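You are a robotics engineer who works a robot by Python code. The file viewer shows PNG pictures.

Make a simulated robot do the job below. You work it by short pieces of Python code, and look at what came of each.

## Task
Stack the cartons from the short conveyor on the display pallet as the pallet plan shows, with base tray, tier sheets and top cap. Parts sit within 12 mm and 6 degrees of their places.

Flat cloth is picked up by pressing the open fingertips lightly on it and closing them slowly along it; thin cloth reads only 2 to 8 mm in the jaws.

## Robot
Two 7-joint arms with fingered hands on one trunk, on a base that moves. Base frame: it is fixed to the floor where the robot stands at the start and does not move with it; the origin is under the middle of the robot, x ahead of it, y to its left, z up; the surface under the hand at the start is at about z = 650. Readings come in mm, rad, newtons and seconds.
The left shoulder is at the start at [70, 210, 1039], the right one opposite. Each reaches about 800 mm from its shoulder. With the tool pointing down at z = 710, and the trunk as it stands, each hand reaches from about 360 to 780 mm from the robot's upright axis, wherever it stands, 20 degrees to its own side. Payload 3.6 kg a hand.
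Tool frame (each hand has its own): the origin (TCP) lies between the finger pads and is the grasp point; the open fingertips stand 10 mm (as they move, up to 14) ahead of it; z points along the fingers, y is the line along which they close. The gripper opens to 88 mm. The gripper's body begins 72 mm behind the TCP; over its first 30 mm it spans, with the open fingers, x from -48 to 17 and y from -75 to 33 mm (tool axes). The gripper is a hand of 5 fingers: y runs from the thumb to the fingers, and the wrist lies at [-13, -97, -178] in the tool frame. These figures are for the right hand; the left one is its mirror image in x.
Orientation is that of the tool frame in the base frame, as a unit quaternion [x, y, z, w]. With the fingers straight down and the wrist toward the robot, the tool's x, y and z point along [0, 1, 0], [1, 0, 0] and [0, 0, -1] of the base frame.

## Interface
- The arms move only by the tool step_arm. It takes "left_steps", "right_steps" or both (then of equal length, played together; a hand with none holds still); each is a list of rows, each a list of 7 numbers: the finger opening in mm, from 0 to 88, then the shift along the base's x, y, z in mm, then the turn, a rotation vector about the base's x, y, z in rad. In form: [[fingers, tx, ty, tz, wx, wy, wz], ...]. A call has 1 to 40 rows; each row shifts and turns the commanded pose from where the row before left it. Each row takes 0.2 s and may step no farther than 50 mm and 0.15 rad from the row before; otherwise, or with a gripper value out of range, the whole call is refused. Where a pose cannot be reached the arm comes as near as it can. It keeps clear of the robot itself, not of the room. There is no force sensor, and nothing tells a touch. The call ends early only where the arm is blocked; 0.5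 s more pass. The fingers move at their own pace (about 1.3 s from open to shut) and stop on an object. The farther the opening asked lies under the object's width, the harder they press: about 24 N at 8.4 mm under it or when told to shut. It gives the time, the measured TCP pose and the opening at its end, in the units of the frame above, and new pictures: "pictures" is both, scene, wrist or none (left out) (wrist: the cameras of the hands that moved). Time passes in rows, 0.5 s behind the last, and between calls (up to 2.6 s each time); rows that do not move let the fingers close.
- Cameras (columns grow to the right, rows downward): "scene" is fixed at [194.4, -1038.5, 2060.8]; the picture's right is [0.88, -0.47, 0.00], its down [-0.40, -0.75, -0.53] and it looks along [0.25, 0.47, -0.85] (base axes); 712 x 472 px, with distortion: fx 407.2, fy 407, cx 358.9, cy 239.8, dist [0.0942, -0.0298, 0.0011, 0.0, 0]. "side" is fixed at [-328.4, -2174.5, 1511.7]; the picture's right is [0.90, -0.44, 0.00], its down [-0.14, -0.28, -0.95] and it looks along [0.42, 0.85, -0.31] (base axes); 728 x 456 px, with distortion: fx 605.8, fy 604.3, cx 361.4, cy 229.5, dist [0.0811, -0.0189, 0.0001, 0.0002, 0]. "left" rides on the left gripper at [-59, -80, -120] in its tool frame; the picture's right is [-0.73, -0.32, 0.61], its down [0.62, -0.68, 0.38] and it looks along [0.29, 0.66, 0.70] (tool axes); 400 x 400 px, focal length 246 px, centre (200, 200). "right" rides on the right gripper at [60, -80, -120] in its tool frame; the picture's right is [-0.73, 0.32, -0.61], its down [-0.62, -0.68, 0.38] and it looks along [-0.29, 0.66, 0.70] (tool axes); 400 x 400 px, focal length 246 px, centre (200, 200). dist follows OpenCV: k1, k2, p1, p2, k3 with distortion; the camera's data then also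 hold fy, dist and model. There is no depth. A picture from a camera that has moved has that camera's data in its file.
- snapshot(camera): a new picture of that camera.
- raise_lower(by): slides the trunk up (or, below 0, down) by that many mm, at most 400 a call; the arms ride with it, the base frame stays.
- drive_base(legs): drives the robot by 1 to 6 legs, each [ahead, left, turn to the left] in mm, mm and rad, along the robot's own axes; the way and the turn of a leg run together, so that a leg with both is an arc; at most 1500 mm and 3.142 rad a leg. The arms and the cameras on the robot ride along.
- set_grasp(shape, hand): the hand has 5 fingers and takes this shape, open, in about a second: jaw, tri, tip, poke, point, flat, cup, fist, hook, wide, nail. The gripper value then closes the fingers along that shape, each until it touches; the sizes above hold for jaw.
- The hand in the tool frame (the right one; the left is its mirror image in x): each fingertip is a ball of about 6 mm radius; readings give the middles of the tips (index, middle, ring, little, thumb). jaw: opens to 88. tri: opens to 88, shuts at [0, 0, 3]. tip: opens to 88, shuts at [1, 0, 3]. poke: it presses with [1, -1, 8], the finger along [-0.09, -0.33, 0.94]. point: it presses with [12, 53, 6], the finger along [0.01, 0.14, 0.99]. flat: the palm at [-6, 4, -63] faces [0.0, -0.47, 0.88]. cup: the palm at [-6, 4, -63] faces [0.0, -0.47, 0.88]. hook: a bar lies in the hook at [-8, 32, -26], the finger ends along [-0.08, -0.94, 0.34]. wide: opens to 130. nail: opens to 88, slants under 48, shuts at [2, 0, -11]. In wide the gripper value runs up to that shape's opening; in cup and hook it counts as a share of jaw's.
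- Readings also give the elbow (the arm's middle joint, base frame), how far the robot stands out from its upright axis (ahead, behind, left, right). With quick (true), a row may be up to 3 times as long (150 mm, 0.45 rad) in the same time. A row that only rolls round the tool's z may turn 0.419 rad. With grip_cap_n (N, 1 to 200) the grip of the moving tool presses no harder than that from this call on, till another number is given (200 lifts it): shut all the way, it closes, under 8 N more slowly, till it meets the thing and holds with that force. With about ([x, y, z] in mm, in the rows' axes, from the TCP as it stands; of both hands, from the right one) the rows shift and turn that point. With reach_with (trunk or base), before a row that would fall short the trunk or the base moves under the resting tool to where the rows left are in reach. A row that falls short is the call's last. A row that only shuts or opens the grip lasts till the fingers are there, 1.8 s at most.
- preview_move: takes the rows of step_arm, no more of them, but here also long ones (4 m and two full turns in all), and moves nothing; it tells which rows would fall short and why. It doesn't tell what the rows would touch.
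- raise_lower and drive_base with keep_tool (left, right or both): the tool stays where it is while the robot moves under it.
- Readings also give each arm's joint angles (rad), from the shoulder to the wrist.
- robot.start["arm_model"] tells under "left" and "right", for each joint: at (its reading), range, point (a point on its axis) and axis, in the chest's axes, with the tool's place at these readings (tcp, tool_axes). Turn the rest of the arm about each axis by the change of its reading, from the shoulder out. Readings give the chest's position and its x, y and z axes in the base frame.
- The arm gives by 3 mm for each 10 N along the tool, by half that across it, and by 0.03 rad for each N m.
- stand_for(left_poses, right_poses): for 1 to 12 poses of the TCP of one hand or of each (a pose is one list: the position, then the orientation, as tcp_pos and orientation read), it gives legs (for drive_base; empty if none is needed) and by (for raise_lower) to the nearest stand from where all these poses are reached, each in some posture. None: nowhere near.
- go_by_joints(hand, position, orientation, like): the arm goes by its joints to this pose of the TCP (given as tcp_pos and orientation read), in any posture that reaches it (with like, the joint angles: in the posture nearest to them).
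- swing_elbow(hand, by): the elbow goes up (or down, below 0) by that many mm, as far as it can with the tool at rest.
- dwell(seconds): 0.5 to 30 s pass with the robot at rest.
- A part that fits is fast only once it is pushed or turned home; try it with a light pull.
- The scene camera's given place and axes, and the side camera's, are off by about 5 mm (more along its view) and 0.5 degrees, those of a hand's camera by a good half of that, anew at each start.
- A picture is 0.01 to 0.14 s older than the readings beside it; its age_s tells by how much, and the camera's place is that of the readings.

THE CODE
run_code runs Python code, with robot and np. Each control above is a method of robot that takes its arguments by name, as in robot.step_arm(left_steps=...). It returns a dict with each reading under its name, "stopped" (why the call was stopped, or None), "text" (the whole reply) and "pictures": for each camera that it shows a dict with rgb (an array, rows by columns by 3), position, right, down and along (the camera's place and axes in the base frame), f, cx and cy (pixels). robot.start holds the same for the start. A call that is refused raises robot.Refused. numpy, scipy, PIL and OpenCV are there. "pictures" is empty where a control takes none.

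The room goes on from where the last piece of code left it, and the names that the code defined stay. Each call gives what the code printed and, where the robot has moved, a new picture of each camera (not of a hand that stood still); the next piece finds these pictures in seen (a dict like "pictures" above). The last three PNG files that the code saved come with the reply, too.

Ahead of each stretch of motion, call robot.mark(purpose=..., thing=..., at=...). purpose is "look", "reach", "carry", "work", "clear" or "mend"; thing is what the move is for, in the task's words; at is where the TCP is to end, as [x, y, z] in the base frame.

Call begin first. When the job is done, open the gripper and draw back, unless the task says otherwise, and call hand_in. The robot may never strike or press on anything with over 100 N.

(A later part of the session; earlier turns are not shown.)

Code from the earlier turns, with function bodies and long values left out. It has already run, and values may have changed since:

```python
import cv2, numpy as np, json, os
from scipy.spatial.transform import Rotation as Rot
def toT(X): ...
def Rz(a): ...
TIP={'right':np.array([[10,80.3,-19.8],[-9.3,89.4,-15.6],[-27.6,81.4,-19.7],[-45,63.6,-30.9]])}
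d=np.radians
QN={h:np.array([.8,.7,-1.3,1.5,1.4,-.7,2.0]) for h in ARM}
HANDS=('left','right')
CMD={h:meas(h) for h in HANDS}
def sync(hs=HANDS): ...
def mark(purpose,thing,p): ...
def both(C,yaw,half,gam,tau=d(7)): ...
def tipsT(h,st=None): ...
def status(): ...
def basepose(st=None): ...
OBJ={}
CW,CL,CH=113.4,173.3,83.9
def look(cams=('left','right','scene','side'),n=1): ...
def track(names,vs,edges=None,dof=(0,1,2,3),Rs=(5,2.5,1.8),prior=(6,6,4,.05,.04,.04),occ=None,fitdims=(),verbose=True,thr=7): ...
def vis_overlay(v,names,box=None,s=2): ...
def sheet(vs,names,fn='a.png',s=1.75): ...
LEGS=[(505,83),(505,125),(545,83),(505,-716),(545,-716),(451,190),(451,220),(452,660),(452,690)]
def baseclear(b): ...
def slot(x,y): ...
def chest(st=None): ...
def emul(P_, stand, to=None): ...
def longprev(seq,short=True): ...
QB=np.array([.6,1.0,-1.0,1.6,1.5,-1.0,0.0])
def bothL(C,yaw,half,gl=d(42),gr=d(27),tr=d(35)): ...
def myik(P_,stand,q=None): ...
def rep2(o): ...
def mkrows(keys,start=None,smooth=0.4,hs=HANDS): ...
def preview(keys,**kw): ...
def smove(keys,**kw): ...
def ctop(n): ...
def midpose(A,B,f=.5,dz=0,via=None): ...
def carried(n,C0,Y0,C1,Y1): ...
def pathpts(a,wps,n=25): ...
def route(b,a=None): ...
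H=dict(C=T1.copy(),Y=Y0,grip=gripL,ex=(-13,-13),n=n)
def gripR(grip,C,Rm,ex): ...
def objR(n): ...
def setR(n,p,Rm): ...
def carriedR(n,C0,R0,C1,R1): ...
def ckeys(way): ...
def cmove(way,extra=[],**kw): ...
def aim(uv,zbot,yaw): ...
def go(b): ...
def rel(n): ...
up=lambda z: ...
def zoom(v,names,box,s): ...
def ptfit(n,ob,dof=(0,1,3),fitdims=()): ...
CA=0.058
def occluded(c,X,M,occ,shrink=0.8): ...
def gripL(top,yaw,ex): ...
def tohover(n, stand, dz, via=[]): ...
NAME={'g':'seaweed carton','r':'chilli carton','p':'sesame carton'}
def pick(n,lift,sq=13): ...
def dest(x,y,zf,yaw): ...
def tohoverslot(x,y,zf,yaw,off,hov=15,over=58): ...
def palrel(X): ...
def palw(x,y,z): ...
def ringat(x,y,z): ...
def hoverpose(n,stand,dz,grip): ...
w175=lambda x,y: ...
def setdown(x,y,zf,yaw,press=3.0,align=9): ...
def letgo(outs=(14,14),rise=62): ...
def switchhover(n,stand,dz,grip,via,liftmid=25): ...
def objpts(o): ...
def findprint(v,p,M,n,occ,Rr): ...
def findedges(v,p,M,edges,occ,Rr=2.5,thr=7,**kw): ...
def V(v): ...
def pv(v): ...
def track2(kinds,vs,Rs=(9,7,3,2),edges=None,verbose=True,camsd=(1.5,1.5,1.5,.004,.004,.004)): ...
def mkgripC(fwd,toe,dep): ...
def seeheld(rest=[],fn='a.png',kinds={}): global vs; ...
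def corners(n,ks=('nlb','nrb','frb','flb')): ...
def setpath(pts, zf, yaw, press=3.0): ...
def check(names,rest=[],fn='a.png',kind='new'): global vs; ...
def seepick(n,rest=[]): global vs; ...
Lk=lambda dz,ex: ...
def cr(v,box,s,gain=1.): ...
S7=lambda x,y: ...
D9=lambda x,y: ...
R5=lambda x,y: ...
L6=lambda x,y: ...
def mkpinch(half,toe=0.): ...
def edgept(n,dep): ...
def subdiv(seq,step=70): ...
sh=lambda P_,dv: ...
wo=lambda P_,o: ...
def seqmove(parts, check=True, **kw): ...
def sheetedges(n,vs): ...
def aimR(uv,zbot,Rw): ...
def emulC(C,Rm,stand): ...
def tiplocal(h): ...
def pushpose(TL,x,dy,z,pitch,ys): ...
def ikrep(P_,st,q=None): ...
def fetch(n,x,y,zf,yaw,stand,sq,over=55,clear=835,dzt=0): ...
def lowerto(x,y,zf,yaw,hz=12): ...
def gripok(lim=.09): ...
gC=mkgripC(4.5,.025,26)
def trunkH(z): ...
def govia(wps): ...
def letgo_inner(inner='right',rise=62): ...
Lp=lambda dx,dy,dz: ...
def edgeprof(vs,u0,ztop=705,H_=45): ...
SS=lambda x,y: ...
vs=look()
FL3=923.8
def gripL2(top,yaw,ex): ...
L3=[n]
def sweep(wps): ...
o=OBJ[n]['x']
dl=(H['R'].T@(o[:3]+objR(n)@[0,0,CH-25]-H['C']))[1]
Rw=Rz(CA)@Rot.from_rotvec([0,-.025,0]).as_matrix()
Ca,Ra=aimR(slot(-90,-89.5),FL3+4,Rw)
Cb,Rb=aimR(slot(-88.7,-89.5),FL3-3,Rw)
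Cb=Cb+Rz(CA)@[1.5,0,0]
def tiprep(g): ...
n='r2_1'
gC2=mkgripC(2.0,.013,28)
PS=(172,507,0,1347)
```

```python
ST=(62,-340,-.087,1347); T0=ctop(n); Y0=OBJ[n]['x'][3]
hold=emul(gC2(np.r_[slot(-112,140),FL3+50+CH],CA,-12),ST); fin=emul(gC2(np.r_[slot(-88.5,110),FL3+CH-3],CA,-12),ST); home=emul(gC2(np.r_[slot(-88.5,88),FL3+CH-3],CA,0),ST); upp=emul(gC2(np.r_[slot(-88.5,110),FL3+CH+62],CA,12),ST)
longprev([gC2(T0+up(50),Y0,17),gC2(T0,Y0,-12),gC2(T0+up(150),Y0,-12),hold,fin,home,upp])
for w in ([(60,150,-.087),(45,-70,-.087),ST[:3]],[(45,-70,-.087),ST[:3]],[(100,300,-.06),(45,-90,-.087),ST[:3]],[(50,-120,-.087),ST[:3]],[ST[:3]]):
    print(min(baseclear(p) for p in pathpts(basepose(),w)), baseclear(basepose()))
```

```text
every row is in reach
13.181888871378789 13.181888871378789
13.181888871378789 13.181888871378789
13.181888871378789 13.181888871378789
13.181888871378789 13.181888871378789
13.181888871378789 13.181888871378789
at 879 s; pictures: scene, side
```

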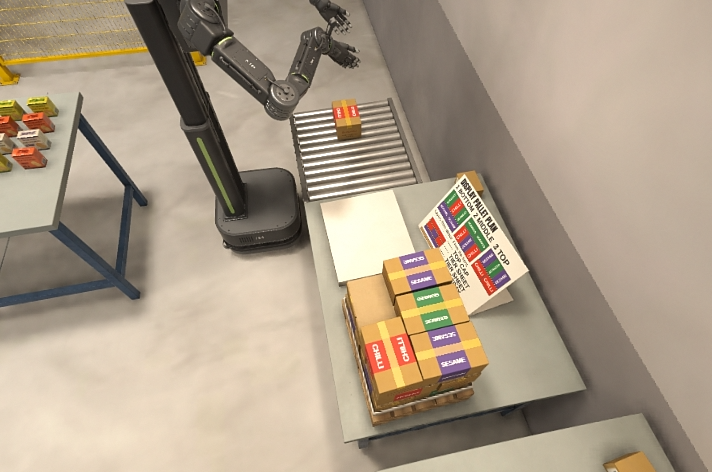

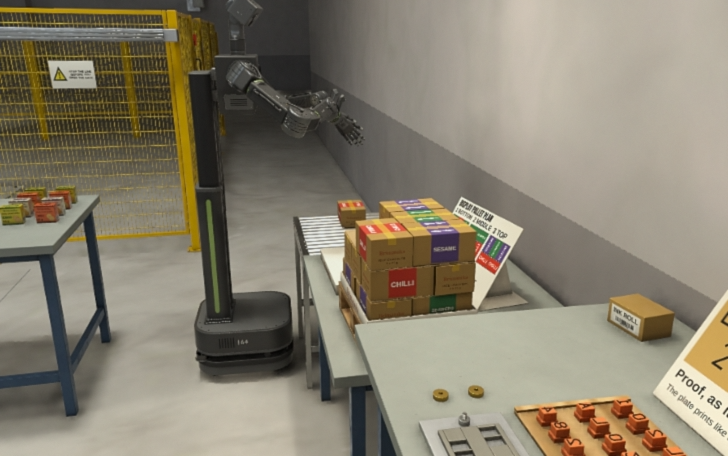

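```python
fetch(n,-112,140,FL3,CA,ST,12,over=50); dest(-88.5,110,FL3,CA); status(); seeheld(); print(gripok())
for w in ([(55,-130,-.087),ST[:3]],): print(sweep(w),[round(baseclear(p)) for p in pathpts(basepose(),w)[::3]])
```

```text
rows 16 every row is in reach
rows 15 every row is in reach
t 886.6 chest z 1347.6
left tcp [ 681.41  511.99 1097.9 ] dev [-1.45  3.99 -3.08] rot [0.025 0.004 0.008] q [ 0.26  0.3  -0.62  2.16  0.23 -1.29  2.38] elb [ 368.98  812.08 1064.9 ] open 0.0
right tcp [ 690.67  433.39 1099.3 ] dev [ 0.77 -7.72 -1.68] rot [-0.021  0.    -0.015] q [ 0.68  0.94 -0.99  2.06  0.91 -0.74  2.31] elb [ 380.9    81.15 1203.6 ] open 80.6
r2_1 [709.17 475.17 972.02] yaw 0.115 tilt -0.006 -0.019 moved [-0.43 -1.83 -1.78] sd [0.5 1.1 0.7] [8, 8, 6, 4]
 cams {'left': [-1.0, 0.4, 1.2, -0.6, -1.6, -2.1], 'right': [-0.0, -0.3, 0.1, 1.0, -2.6, 2.0]}
 in clamp [-2.12 -1.1  -1.8 ] [-0.008 -0.018  0.01 ] devs [[-1.0, 4.1, -3.1], [-0.0, -7.8, -1.7]]
 tips [[[27.1, 89.7, -1.4], [18.8, 89.7, -21.4], [0.3, 88.6, -27.4], [-27.5, 90.1, -24.4]], [[26.0, -92.8, -2.6], [17.8, -90.1, -21.8], [-1.7, -90.0, -28.1], [-29.6, -88.6, -23.8]]]
True
23.33034579819892 [14, 50, 57, 69, 81, 93, 111, 153, 212, 217, 226, 236, 249, 263, 278, 294, 295]
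at 887 s; pictures: scene, right, left, side, a.png
```

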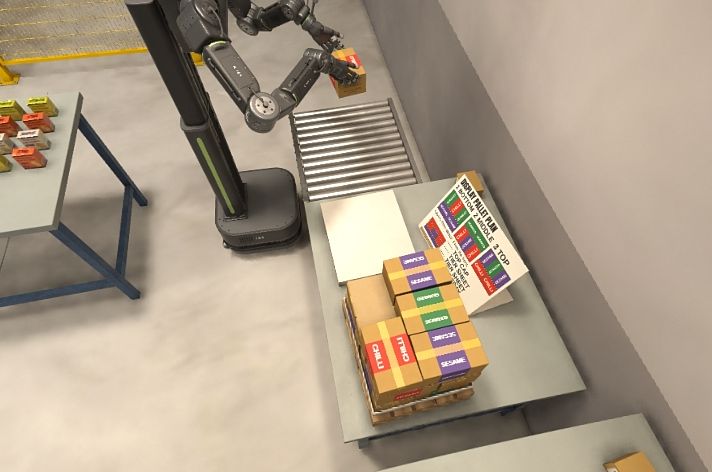

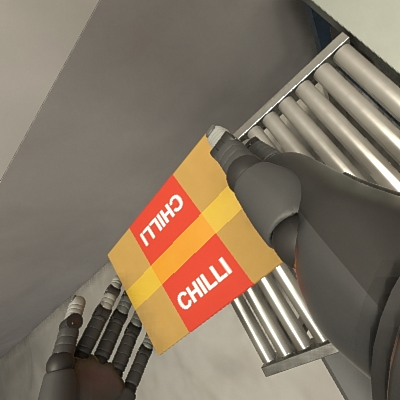

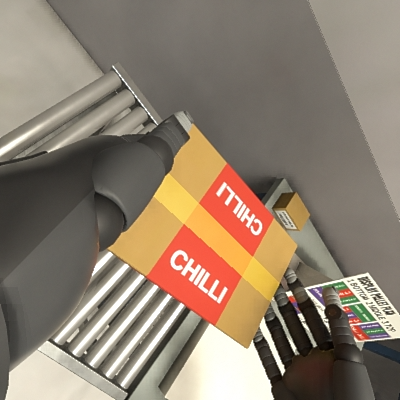

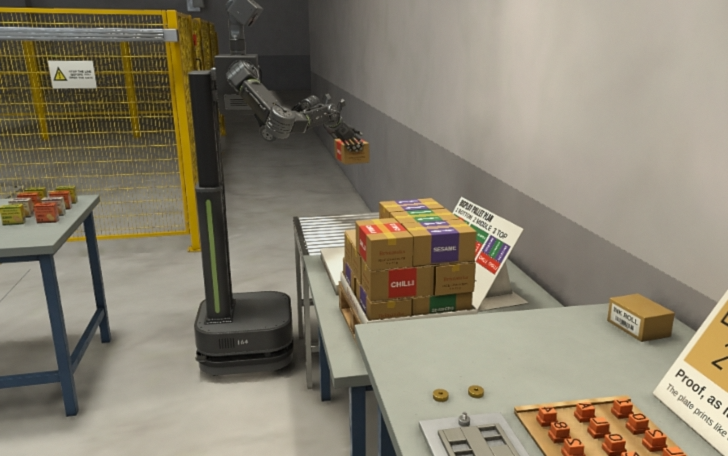

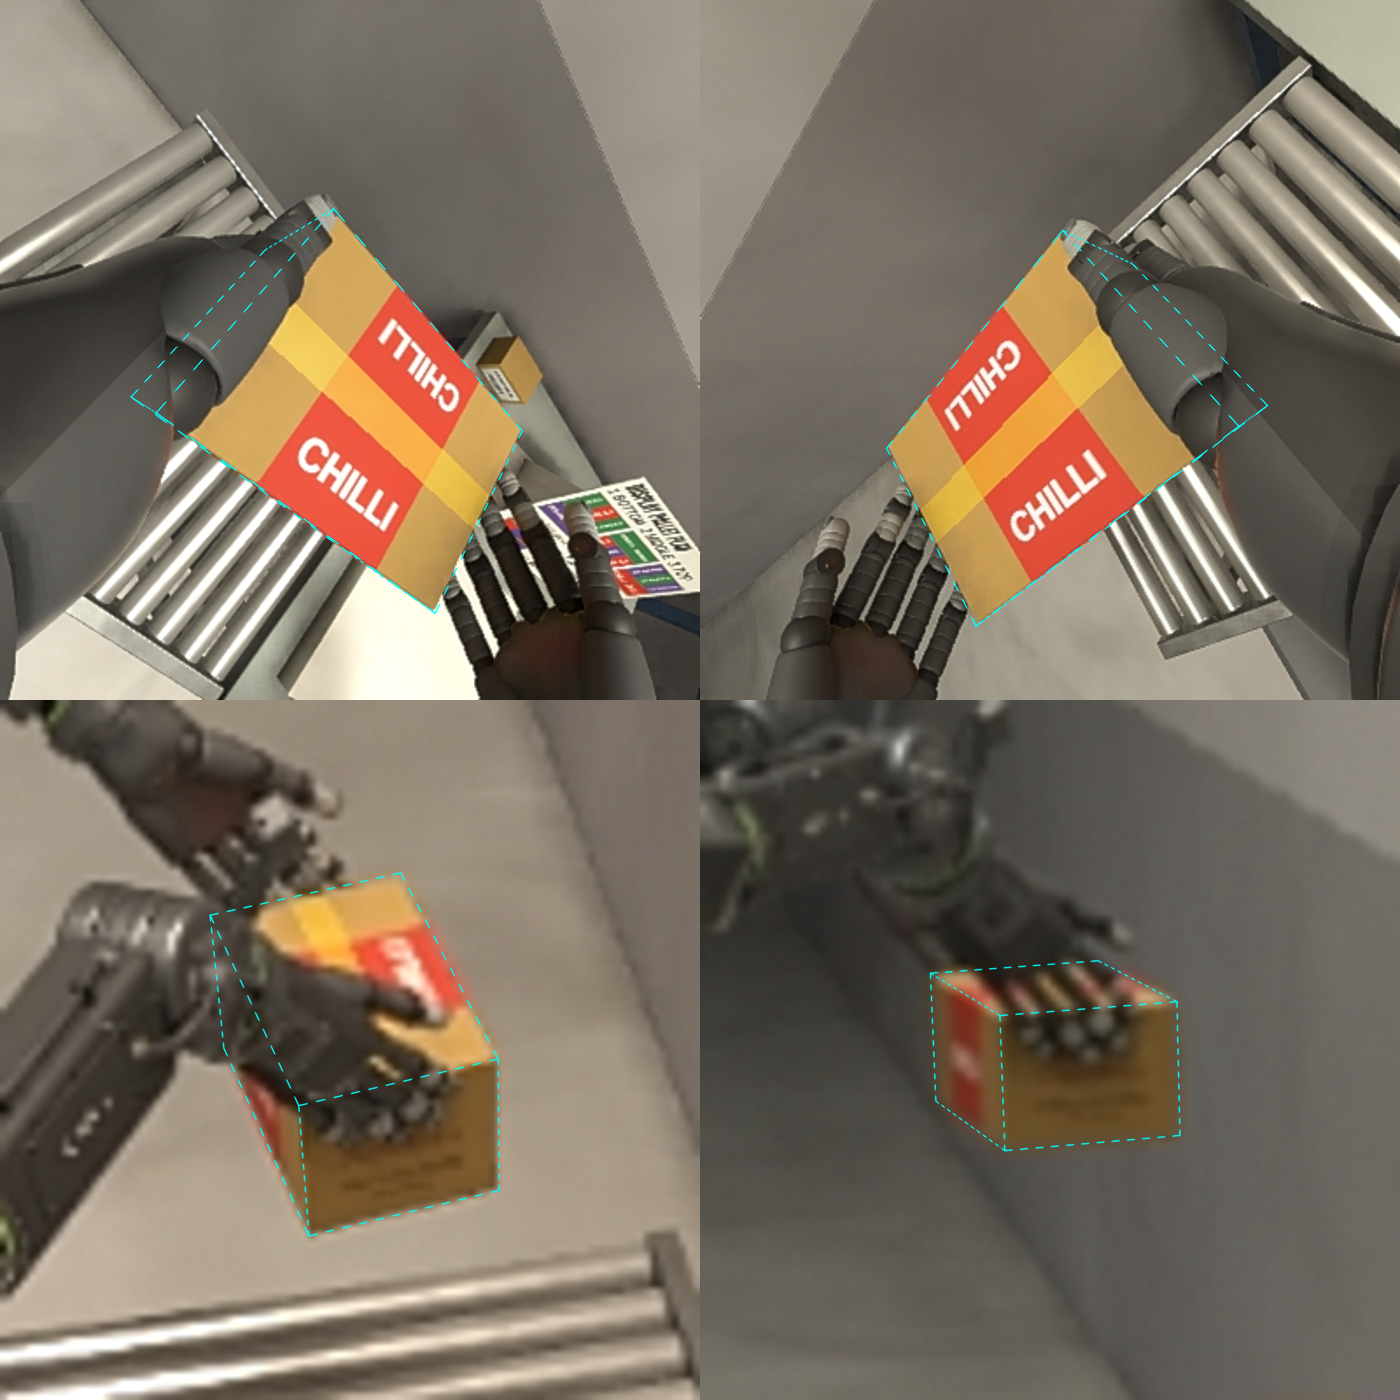

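```python
govia([(52,-100,-.087)]); seeheld(); print(rel(n),sweep([ST[:3]]))
assert OBJ[n]['x'][2]>958 and sweep([ST[:3]])>12
govia([ST[:3]]); status(); seeheld(['r1_1','p2_1','g2_1']); print(rel(n))
```

```text
clear 13.817243222641366 t 886.6
base [ 50.144 -96.297  -0.095] t 907.6
r2_1 [ 564.17 -185.2   967.6 ] yaw 0.064 tilt 0.007 -0.025 moved [ 1.99  0.2  -4.42] sd [0.5 0.8 0.7] [8, 8, 9, 5]
 cams {'left': [-0.4, -0.1, -0.2, -1.5, -0.3, 2.6], 'right': [-0.4, -0.9, -0.1, -0.3, -1.7, -1.4]}
 in clamp [-0.73 -2.17 -6.23] [ 0.006 -0.025  0.014] devs [[-0.9, 4.6, -4.0], [0.2, -7.8, -2.2]]
 tips [[[27.2, 93.0, -0.5], [17.9, 89.5, -19.4], [-1.1, 89.5, -25.3], [-29.3, 92.1, -21.4]], [[24.9, -91.6, 2.6], [16.8, -90.3, -17.3], [-1.8, -89.4, -23.8], [-30.5, -90.3, -18.6]]]
(array([-110.97,  379.27]), 0.4) 24.77921273944932
clear 197.4399674708623 t 907.6
base [  63.303 -334.736   -0.092] t 917.5
t 917.5 chest z 1348.5
left tcp [ 548.82 -381.58 1095.9 ] dev [-2.23  6.57 -5.08] rot [0.023 0.006 0.009] q [ 0.26  0.3  -0.62  2.16  0.23 -1.29  2.39] elb [ 253.49  -66.38 1069.8 ] open 0.0
right tcp [ 554.34 -461.98 1099.7 ] dev [-0.25 -6.66 -1.28] rot [-0.023 -0.001 -0.013] q [ 0.68  0.94 -0.99  2.06  0.91 -0.74  2.31] elb [ 226.7  -794.39 1205.9 ] open 80.6
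r2_1 [ 577.16 -419.34  965.24] yaw 0.066 tilt 0.008 -0.025 moved [-0.43  2.76 -2.36] sd [0.3 0.5 0.4] [8, 8, 7, 8]
r1_1 [ 613.52 -651.11  923.8 ] yaw 0.068 tilt 0.000 0.000 moved [0.37 0.16 0.  ] sd [0.2 0.2 0. ] [0, 8, 8, 14]
p2_1 [ 748.27 -434.9   923.8 ] yaw -1.507 tilt 0.000 0.000 moved [0.63 0.27 0.  ] sd [0.2 0.2 0. ] [11, 10, 10, 6]
g2_1 [ 754.59 -555.75  923.8 ] yaw -1.531 tilt 0.000 0.000 moved [ 0.2  -0.04  0.  ] sd [0.2 0.2 0. ] [8, 8, 9, 6]
 cams {'left': [-0.6, -0.2, 1.5, 1.0, -2.1, 0.4], 'right': [-1.4, 0.1, 2.5, -2.1, -0.1, 0.4]}
 in clamp [-1.08  0.55 -8.59] [ 0.006 -0.026  0.013] devs [[-1.9, 6.7, -5.1], [-0.6, -6.6, -1.3]]
 tips [[[26.5, 92.5, 0.8], [17.2, 89.0, -18.1], [-1.8, 89.0, -24.0], [-30.0, 91.6, -20.1]], [[24.5, -93.4, 6.0], [16.6, -91.4, -13.5], [-2.2, -90.5, -18.6], [-29.9, -90.0, -14.6]]]
(array([-111.13,  144.78]), 0.6)
at 918 s; pictures: scene, right, left, side, a.png
```

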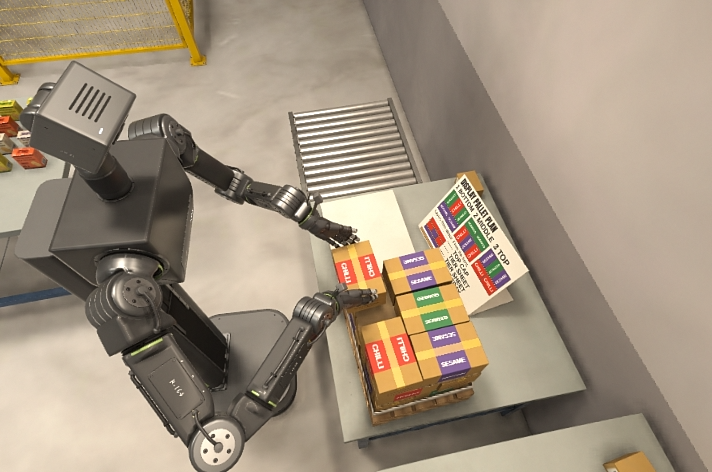

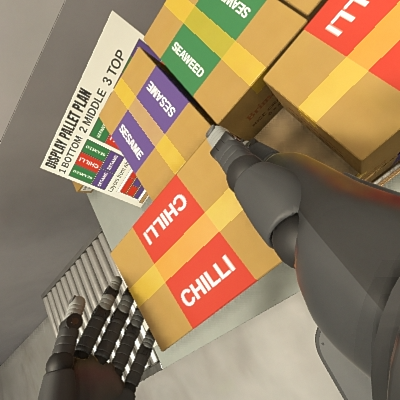

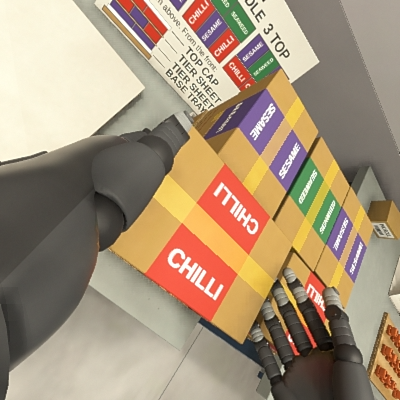

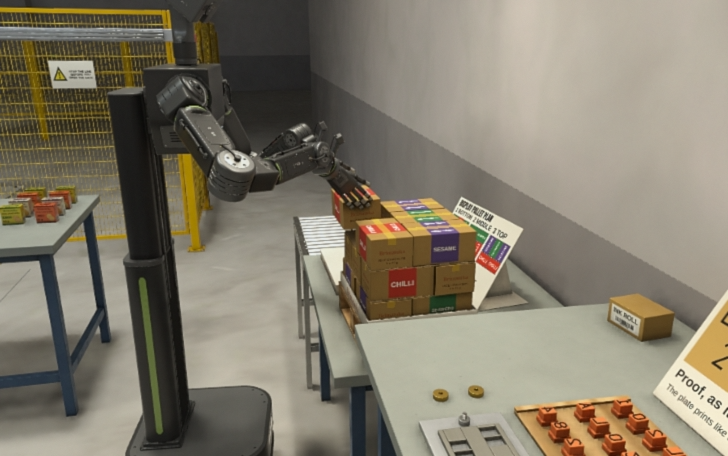

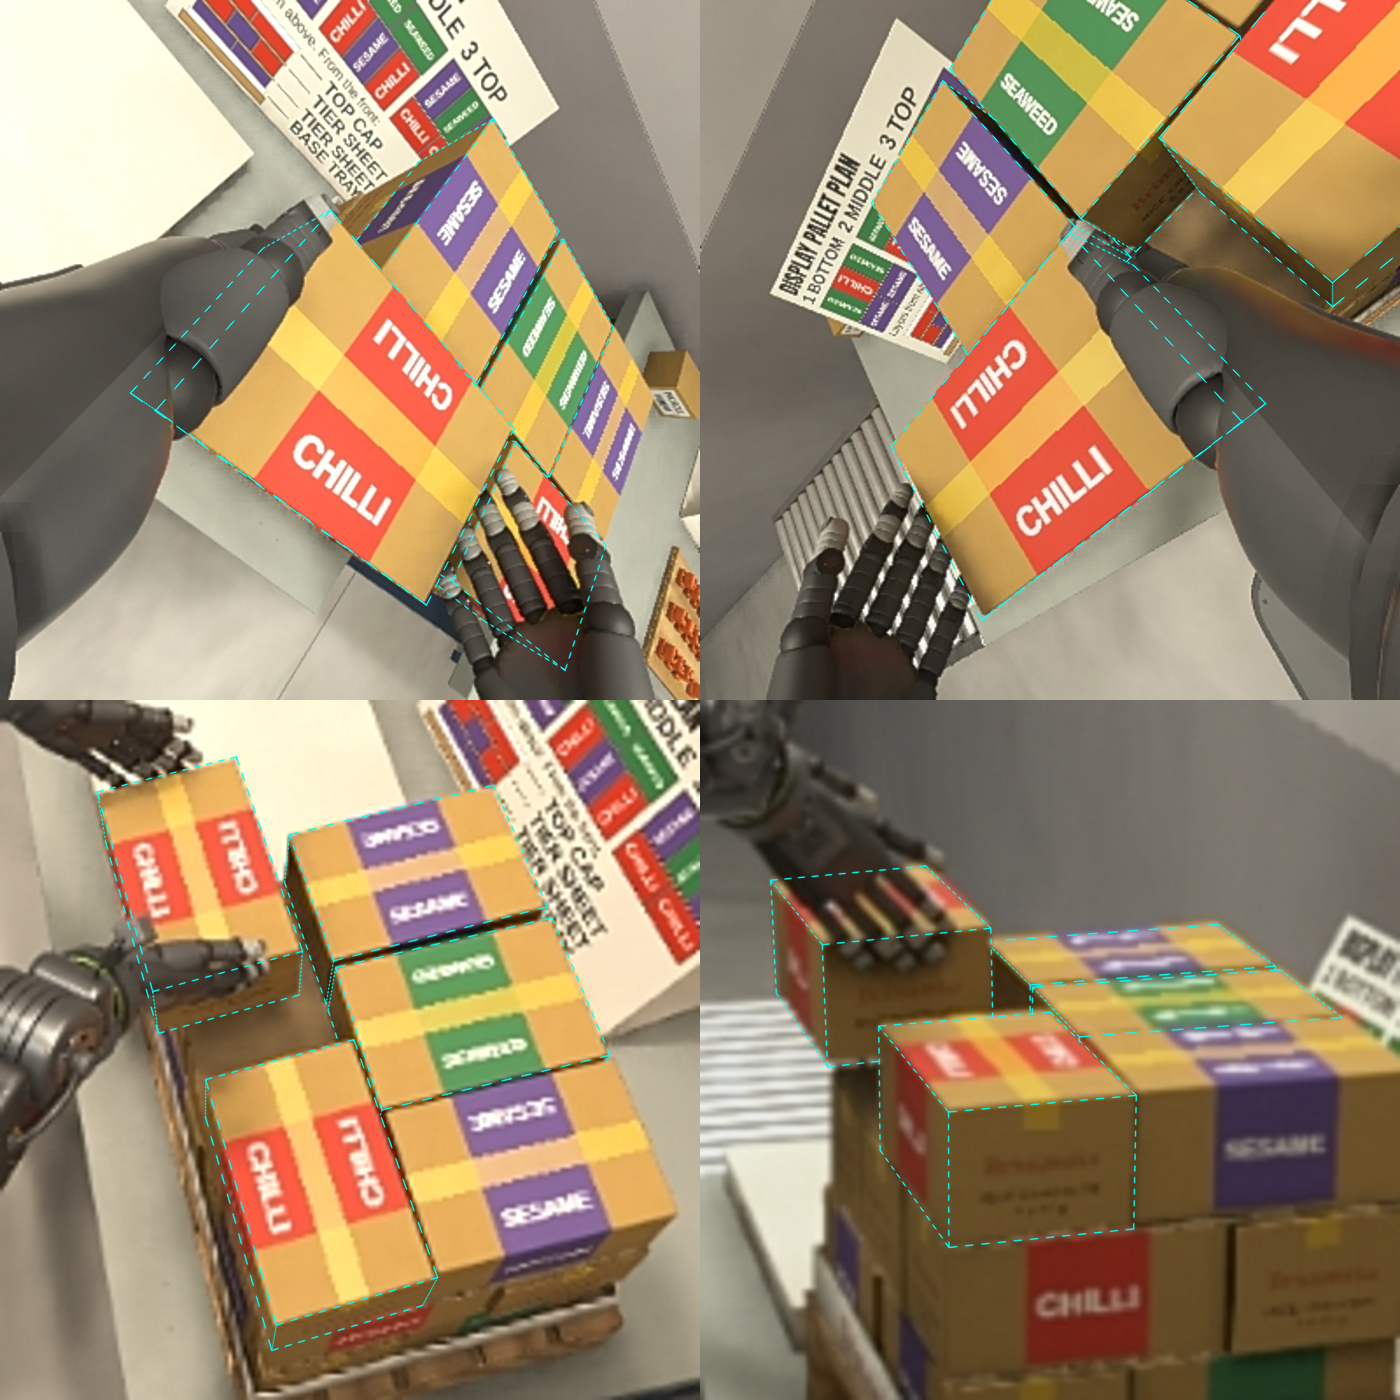

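```python
mark('carry',NAME['r'],gripR(H['grip'],*aim(slot(-88.5,112),FL3,CA),-12)['right'][0])
Cq,Rq=aim(slot(-93,113),FL3+11,CA); cmove([(Cq,Rq,70)])
setpath([(-88.8,112,5,30)],FL3,CA)
letgo_inner(); check(['r2_1'],['r1_1','p2_1','g2_1']); status()
x=OBJ[n]['x']; print([((tipsT(h)[:5]-x[:3]-[0,0,CH])@objR(n)).round(1).tolist() for h in HANDS])
```

```text
rows 6 every row is in reach
rows 5 every row is in reach
rows 12 every row is in reach
r2_1 [ 600.93 -450.17  923.8 ] yaw 0.044 tilt 0.000 0.000 moved [ 0.57 -0.04  0.  ] sd [0.2 0.3 0. ] [10, 8, 8, 9]
r1_1 [ 613.25 -651.14  923.8 ] yaw 0.071 tilt 0.000 0.000 moved [-0.28 -0.03  0.  ] sd [0.2 0.2 0. ] [8, 6, 10, 14]
p2_1 [ 747.7  -434.86  923.8 ] yaw -1.505 tilt 0.000 0.000 moved [-0.57  0.04  0.  ] sd [0.3 0.2 0. ] [12, 8, 8, 5]
g2_1 [ 754.54 -555.6   923.8 ] yaw -1.529 tilt 0.000 0.000 moved [-0.05  0.15  0.  ] sd [0.2 0.2 0. ] [8, 7, 8, 6]
 cams {'left': [-1.0, 0.7, 2.2, 2.3, -4.3, 0.1], 'right': [-0.1, 0.7, 2.4, -1.9, -1.8, -0.5]}
r2_1 (array([-89.12, 112.66]), -0.7)
r1_1 (array([-88.09, -88.69]), 0.8)
p2_1 (array([ 58.28, 119.72]), 0.6)
g2_1 (array([58.34, -1.22]), -0.8)
t 925.0 chest z 1349.5
left tcp [ 573.23 -397.35 1058.  ] dev [-3.94  2.85 -0.79] rot [ 0.001 -0.003 -0.001] q [ 0.27  0.27 -0.63  1.96  0.26 -1.12  2.35] elb [ 257.88  -71.88 1069.7 ] open 0.0
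right tcp [ 584.64 -508.42 1120.  ] dev [ 2.59 -0.06  0.49] rot [ 0.003 -0.     0.001] q [ 0.77  1.   -0.97  1.93  1.23 -0.73  2.06] elb [ 227.12 -803.11 1229.2 ] open 80.6
[[[23.7, 105.3, 3.3], [15.2, 101.4, -16.3], [-5.3, 101.6, -21.3], [-32.6, 103.7, -18.1], [16.6, 111.4, 47.3]], [[29.2, -108.1, 65.5], [20.8, -99.8, 48.4], [1.9, -101.4, 41.9], [-25.9, -104.0, 44.7], [22.9, -114.6, 109.8]]]
at 925 s; pictures: scene, right, left, side, a.png
```

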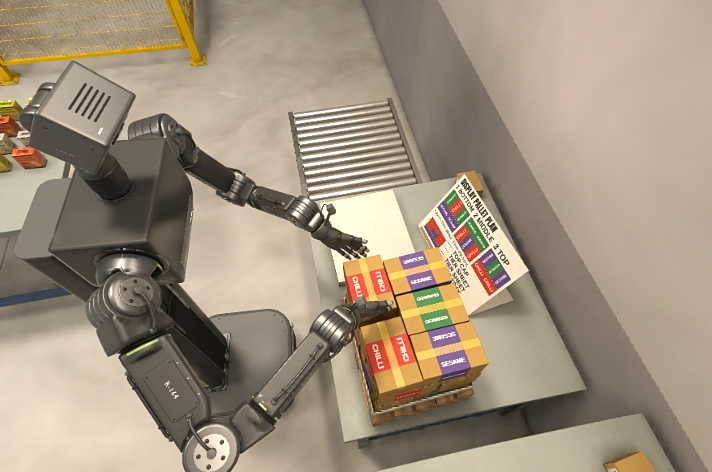

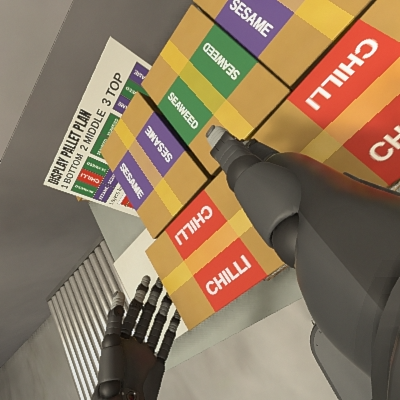

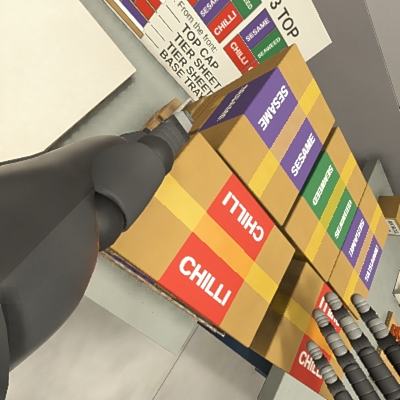

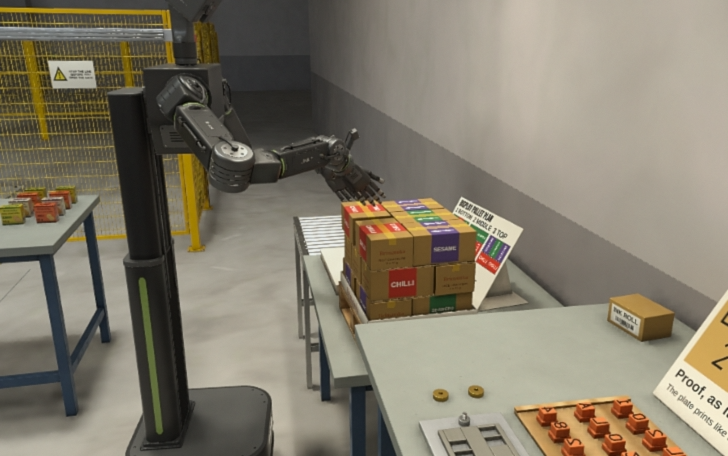

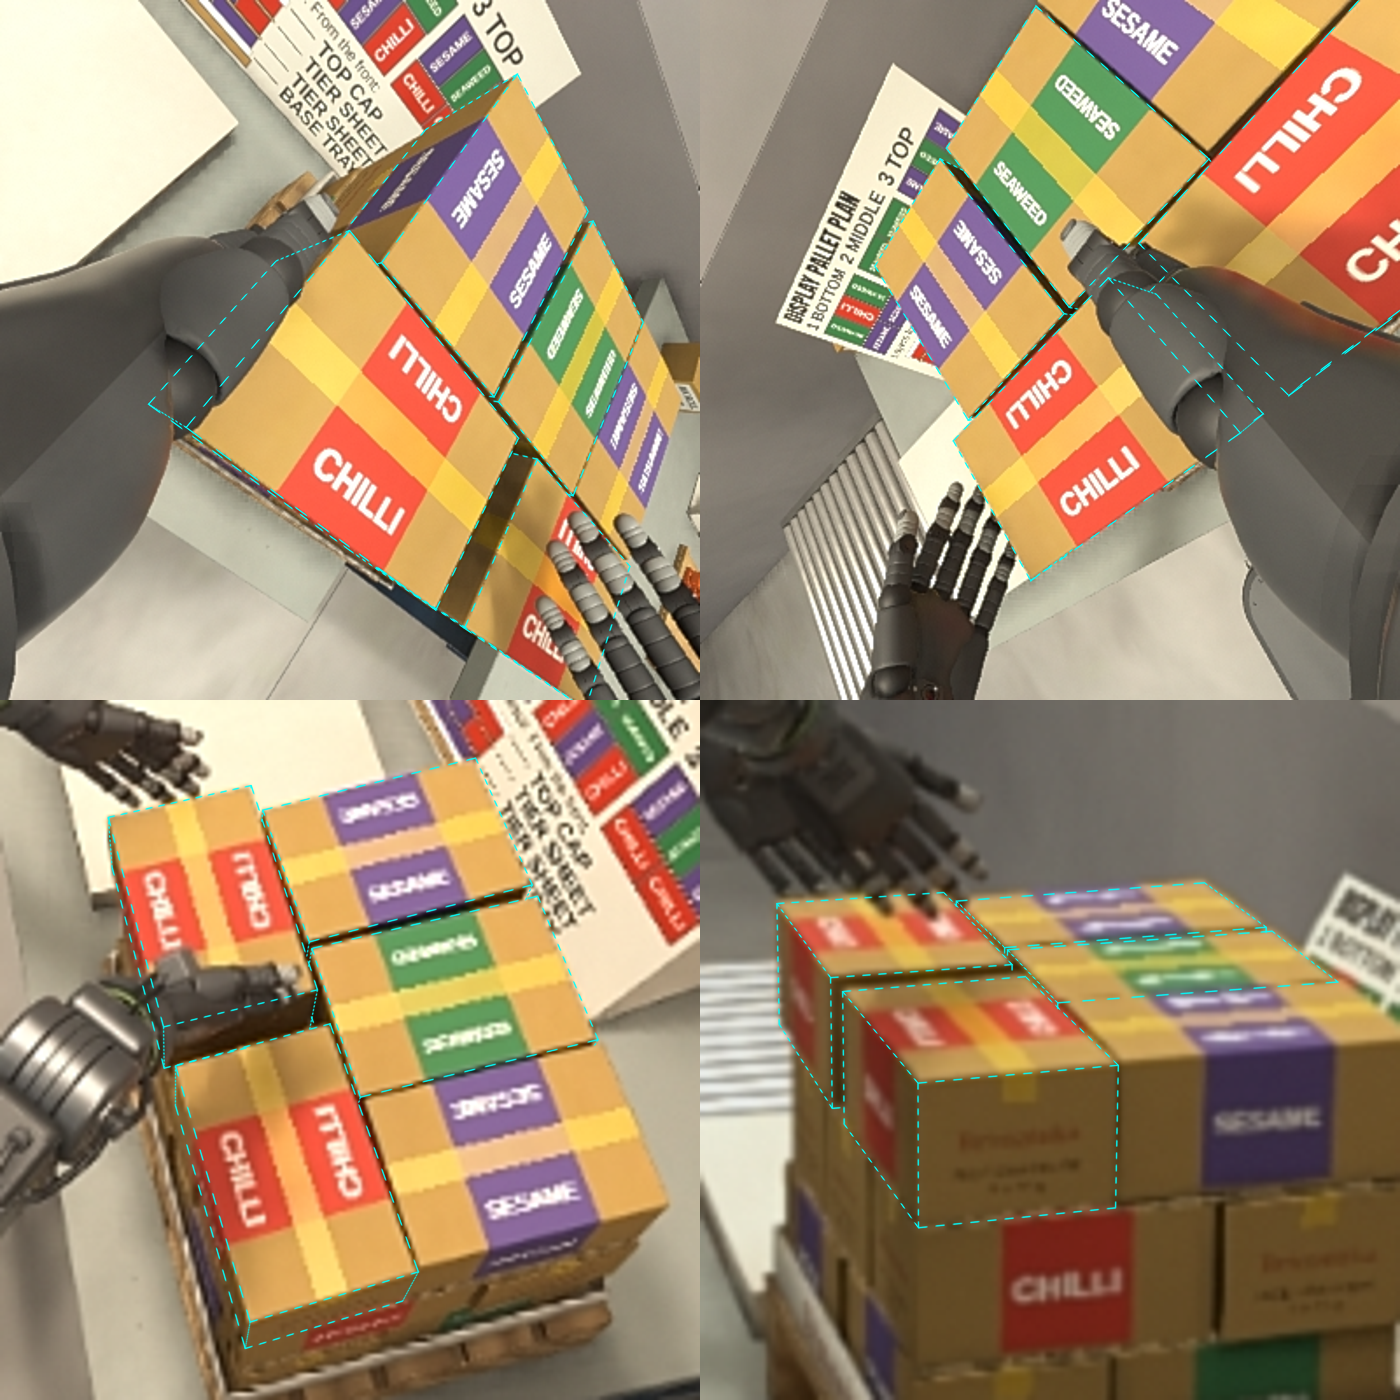

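```python
p0,R0_=CMD['left']
Lp=lambda dx,dy,dz:{'left':(p0+Rz(CA)@[dx,dy,dz],R0_)}
mark('work',NAME['r'],Lp(-2,-36.3,-14)['left'][0])
smove([(Lp(-2,-3,-14),50),(Lp(-2,-36.3,-14),25)])
OBJ[n]['x'][:2]=slot(-89.1,88.4)
check(['r2_1'],['r1_1','p2_1','g2_1']); status()
```

```text
rows 11 every row is in reach
r2_1 [ 600.47 -473.9   923.8 ] yaw 0.038 tilt 0.000 0.000 moved [-0.96 -0.19  0.  ] sd [0.2 0.3 0. ] [8, 7, 7, 8]
r1_1 [ 613.46 -651.49  923.8 ] yaw 0.070 tilt 0.000 0.000 moved [ 0.21 -0.35  0.  ] sd [0.2 0.3 0. ] [6, 6, 10, 14]
p2_1 [ 747.39 -434.91  923.8 ] yaw -1.503 tilt 0.000 0.000 moved [-0.31 -0.05  0.  ] sd [0.3 0.3 0. ] [12, 8, 8, 6]
g2_1 [ 754.44 -555.63  923.8 ] yaw -1.527 tilt 0.000 0.000 moved [-0.1  -0.03  0.  ] sd [0.2 0.3 0. ] [8, 7, 7, 6]
 cams {'left': [-1.9, -0.1, 1.6, 0.8, -0.9, 1.2], 'right': [-0.3, 0.7, 2.3, -2.4, -1.1, -1.5]}
r2_1 (array([-90.91,  88.99]), -1.1)
r1_1 (array([-87.9 , -89.05]), 0.8)
p2_1 (array([ 57.97, 119.68]), 0.7)
g2_1 (array([58.24, -1.25]), -0.7)
t 927.8 chest z 1349.3
left tcp [ 575.6  -430.59 1043.9 ] dev [-1.68  5.97 -0.89] rot [ 0.003 -0.001  0.001] q [ 0.33  0.23 -0.74  1.87  0.18 -1.08  2.43] elb [ 268.53  -93.37 1070.  ] open 0.0
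right tcp [ 584.61 -508.32 1120.1 ] dev [2.56 0.03 0.59] rot [ 0.003 -0.     0.001] q [ 0.77  1.   -0.97  1.93  1.23 -0.73  2.06] elb [ 227.12 -803.11 1229.2 ] open 80.6
at 928 s; pictures: scene, left, side, a.png
```

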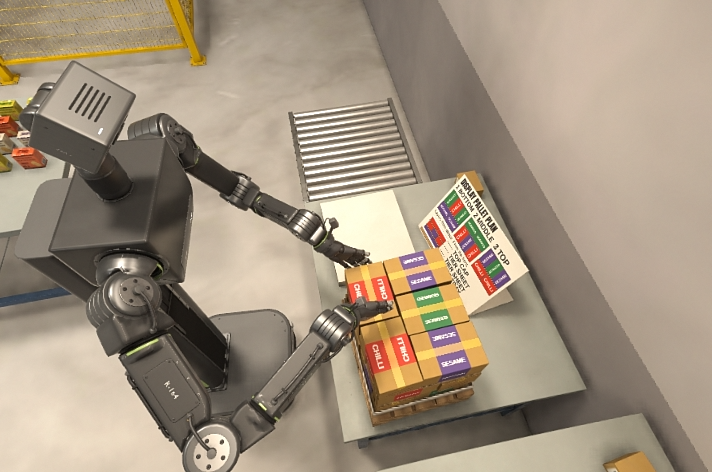

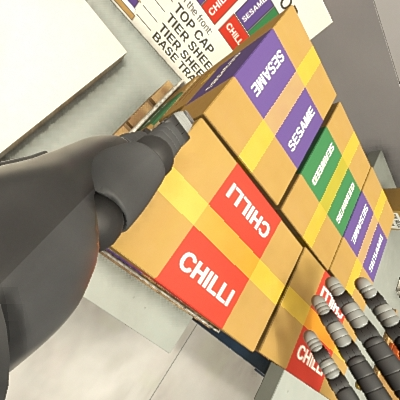

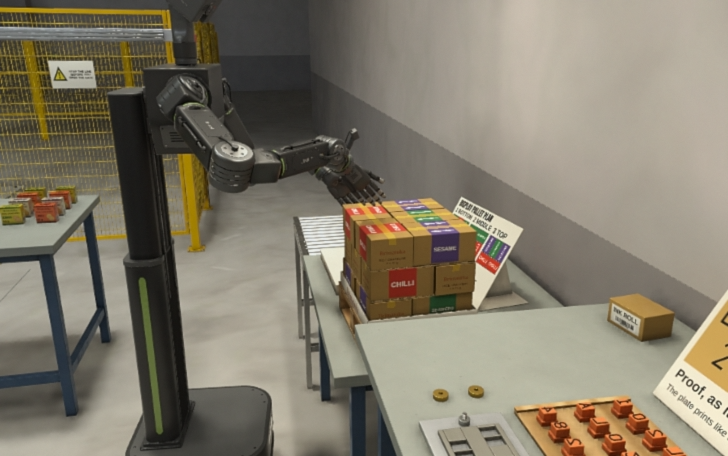

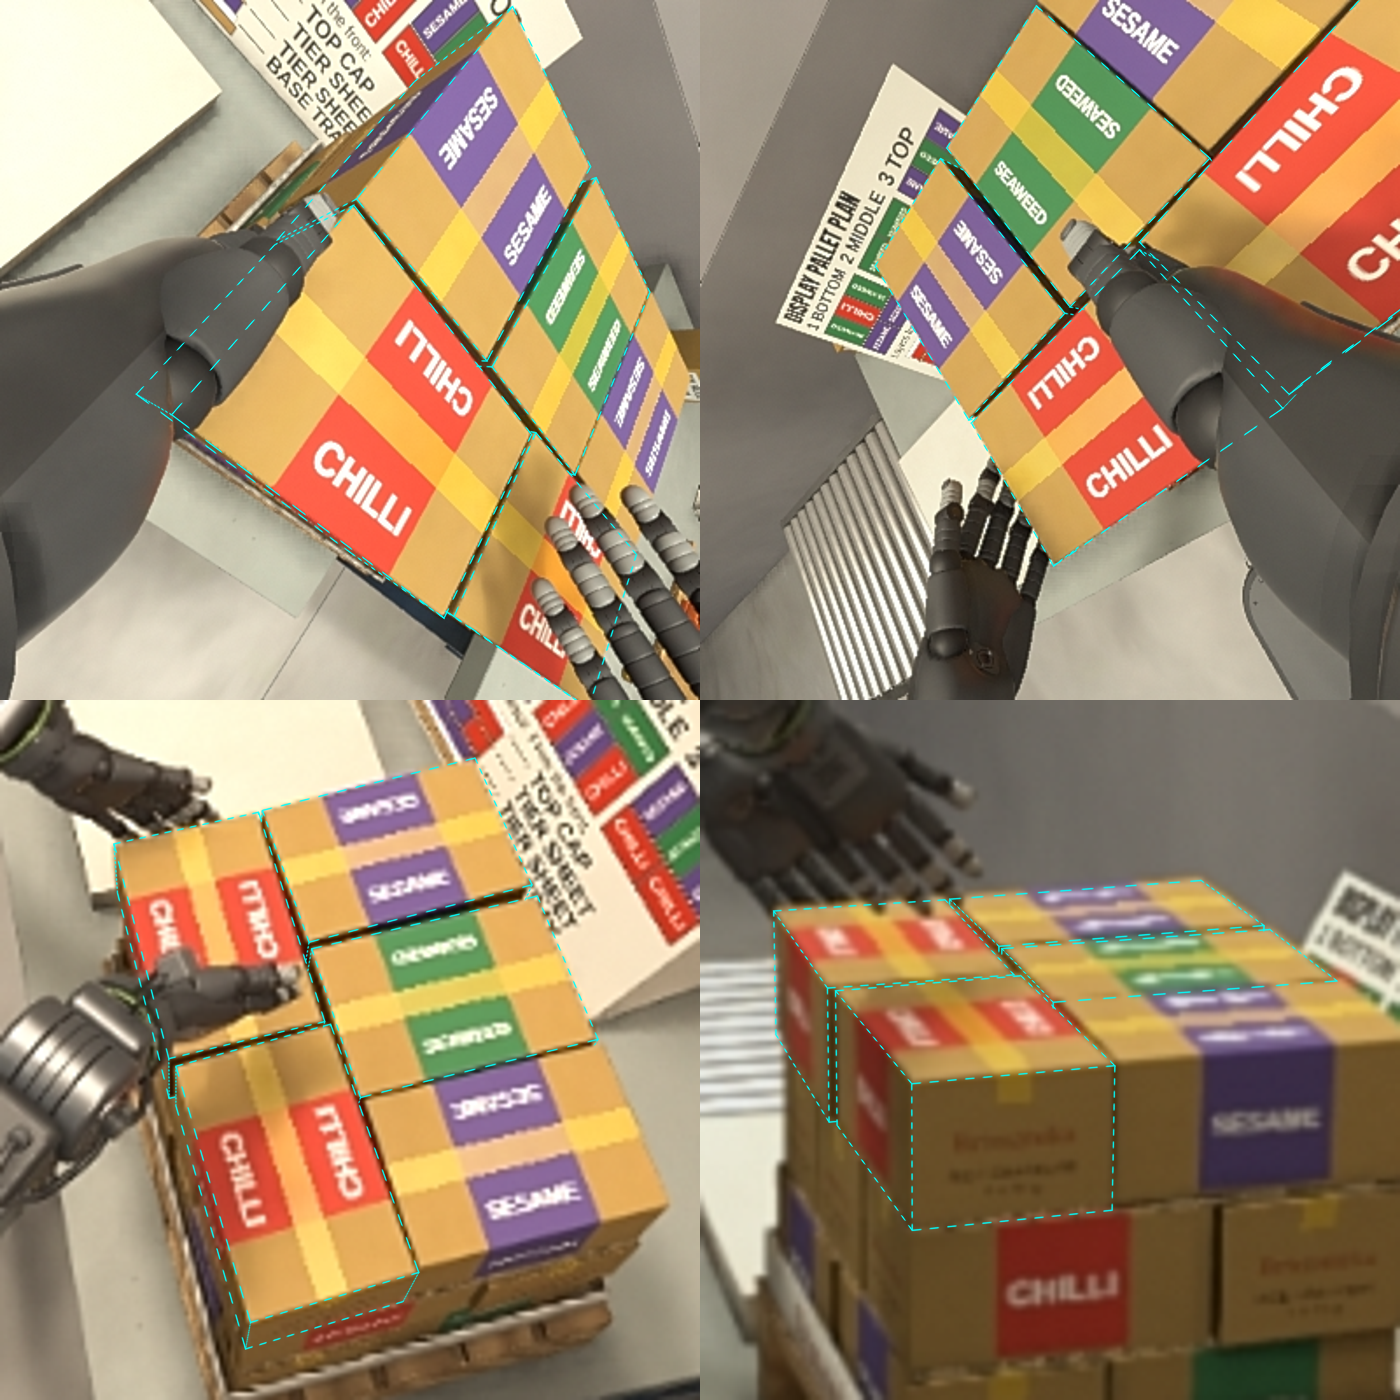

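```python
L3.append('r2_1'); NAME['c']='top cap'
print(QN,QB)
print(OBJ['cap'])
for k in L3: print(k,np.round(palrel(np.array([toT(v) for v in objpts(OBJ[k]).values()]))[:,:2].min(0),1),np.round(palrel(np.array([toT(v) for v in objpts(OBJ[k]).values()]))[:,:2].max(0),1))
track(['cap'],vs); sheet(vs,['cap'],'a.png')
for g in (15,25,35,42):
    P=both([679,-83,665],.022,186,d(g)); p,Rm=P['right']
    print(g,'tcp',p,'wrist',p+Rm@[-13,-97,-178],'cam',p+Rm@[60,-80,-120],'tips',(p+TIP['right']@Rm.T).round(0).tolist())
```

```text
{'left': array([ 0.8,  0.7, -1.3,  1.5,  1.4, -0.7,  2. ]), 'right': array([ 0.8,  0.7, -1.3,  1.5,  1.4, -0.7,  2. ])} [ 0.6  1.  -1.   1.6  1.5 -1.   0. ]
{'x': array([679.17, -83.15, 650.5 ,   0.02,   0.  ,   0.  ]), 'dims': array([313.21, 372.79,  40.8 ])}
p1_1 [ -28.5 -175.9] [147.1 -58.9]
g2_1 [-29.1 -59. ] [145.6  56.5]
p2_1 [-29.3  62. ] [145.3 177.4]
r1_1 [-145.8 -176.5] [-30.   -1.6]
r2_1 [-149.2    1.3] [-32.6 176.7]
cap [679.31 -81.67 655.66] yaw 0.025 tilt 0.000 0.000 moved [0.14 1.48 5.16] sd [0.9  0.59 1.88 0.  ] edges {'left': 3, 'right': 4, 'scene': 3, 'side': 2} 
15 tcp [ 676.14 -228.46  742.82] wrist [ 622.66 -359.9   888.16] cam [ 703.08 -312.56  871.66] tips [[703.0, -276.0, 680.0], [687.0, -275.0, 665.0], [667.0, -276.0, 669.0], [645.0, -280.0, 684.0]]
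25 tcp [ 666.57 -228.42  740.09] wrist [ 586.11 -358.97  873.31] cam [ 669.15 -313.33  871.18] tips [[703.0, -276.0, 682.0], [689.0, -275.0, 665.0], [669.0, -275.0, 665.0], [644.0, -279.0, 677.0]]
35 tcp [ 660.53 -228.4   738.39] wrist [ 555.61 -357.45  855.01] cam [ 638.7  -313.6   867.48] tips [[705.0, -277.0, 687.0], [695.0, -275.0, 668.0], [675.0, -275.0, 665.0], [649.0, -278.0, 672.0]]
42 tcp [ 657.46 -228.21  736.28] wrist [ 537.32 -355.87  838.9 ] cam [ 618.93 -313.3   861.48] tips [[707.0, -277.0, 691.0], [700.0, -275.0, 671.0], [680.0, -275.0, 665.0], [653.0, -278.0, 669.0]]
at 928 s; pictures: a.png
```

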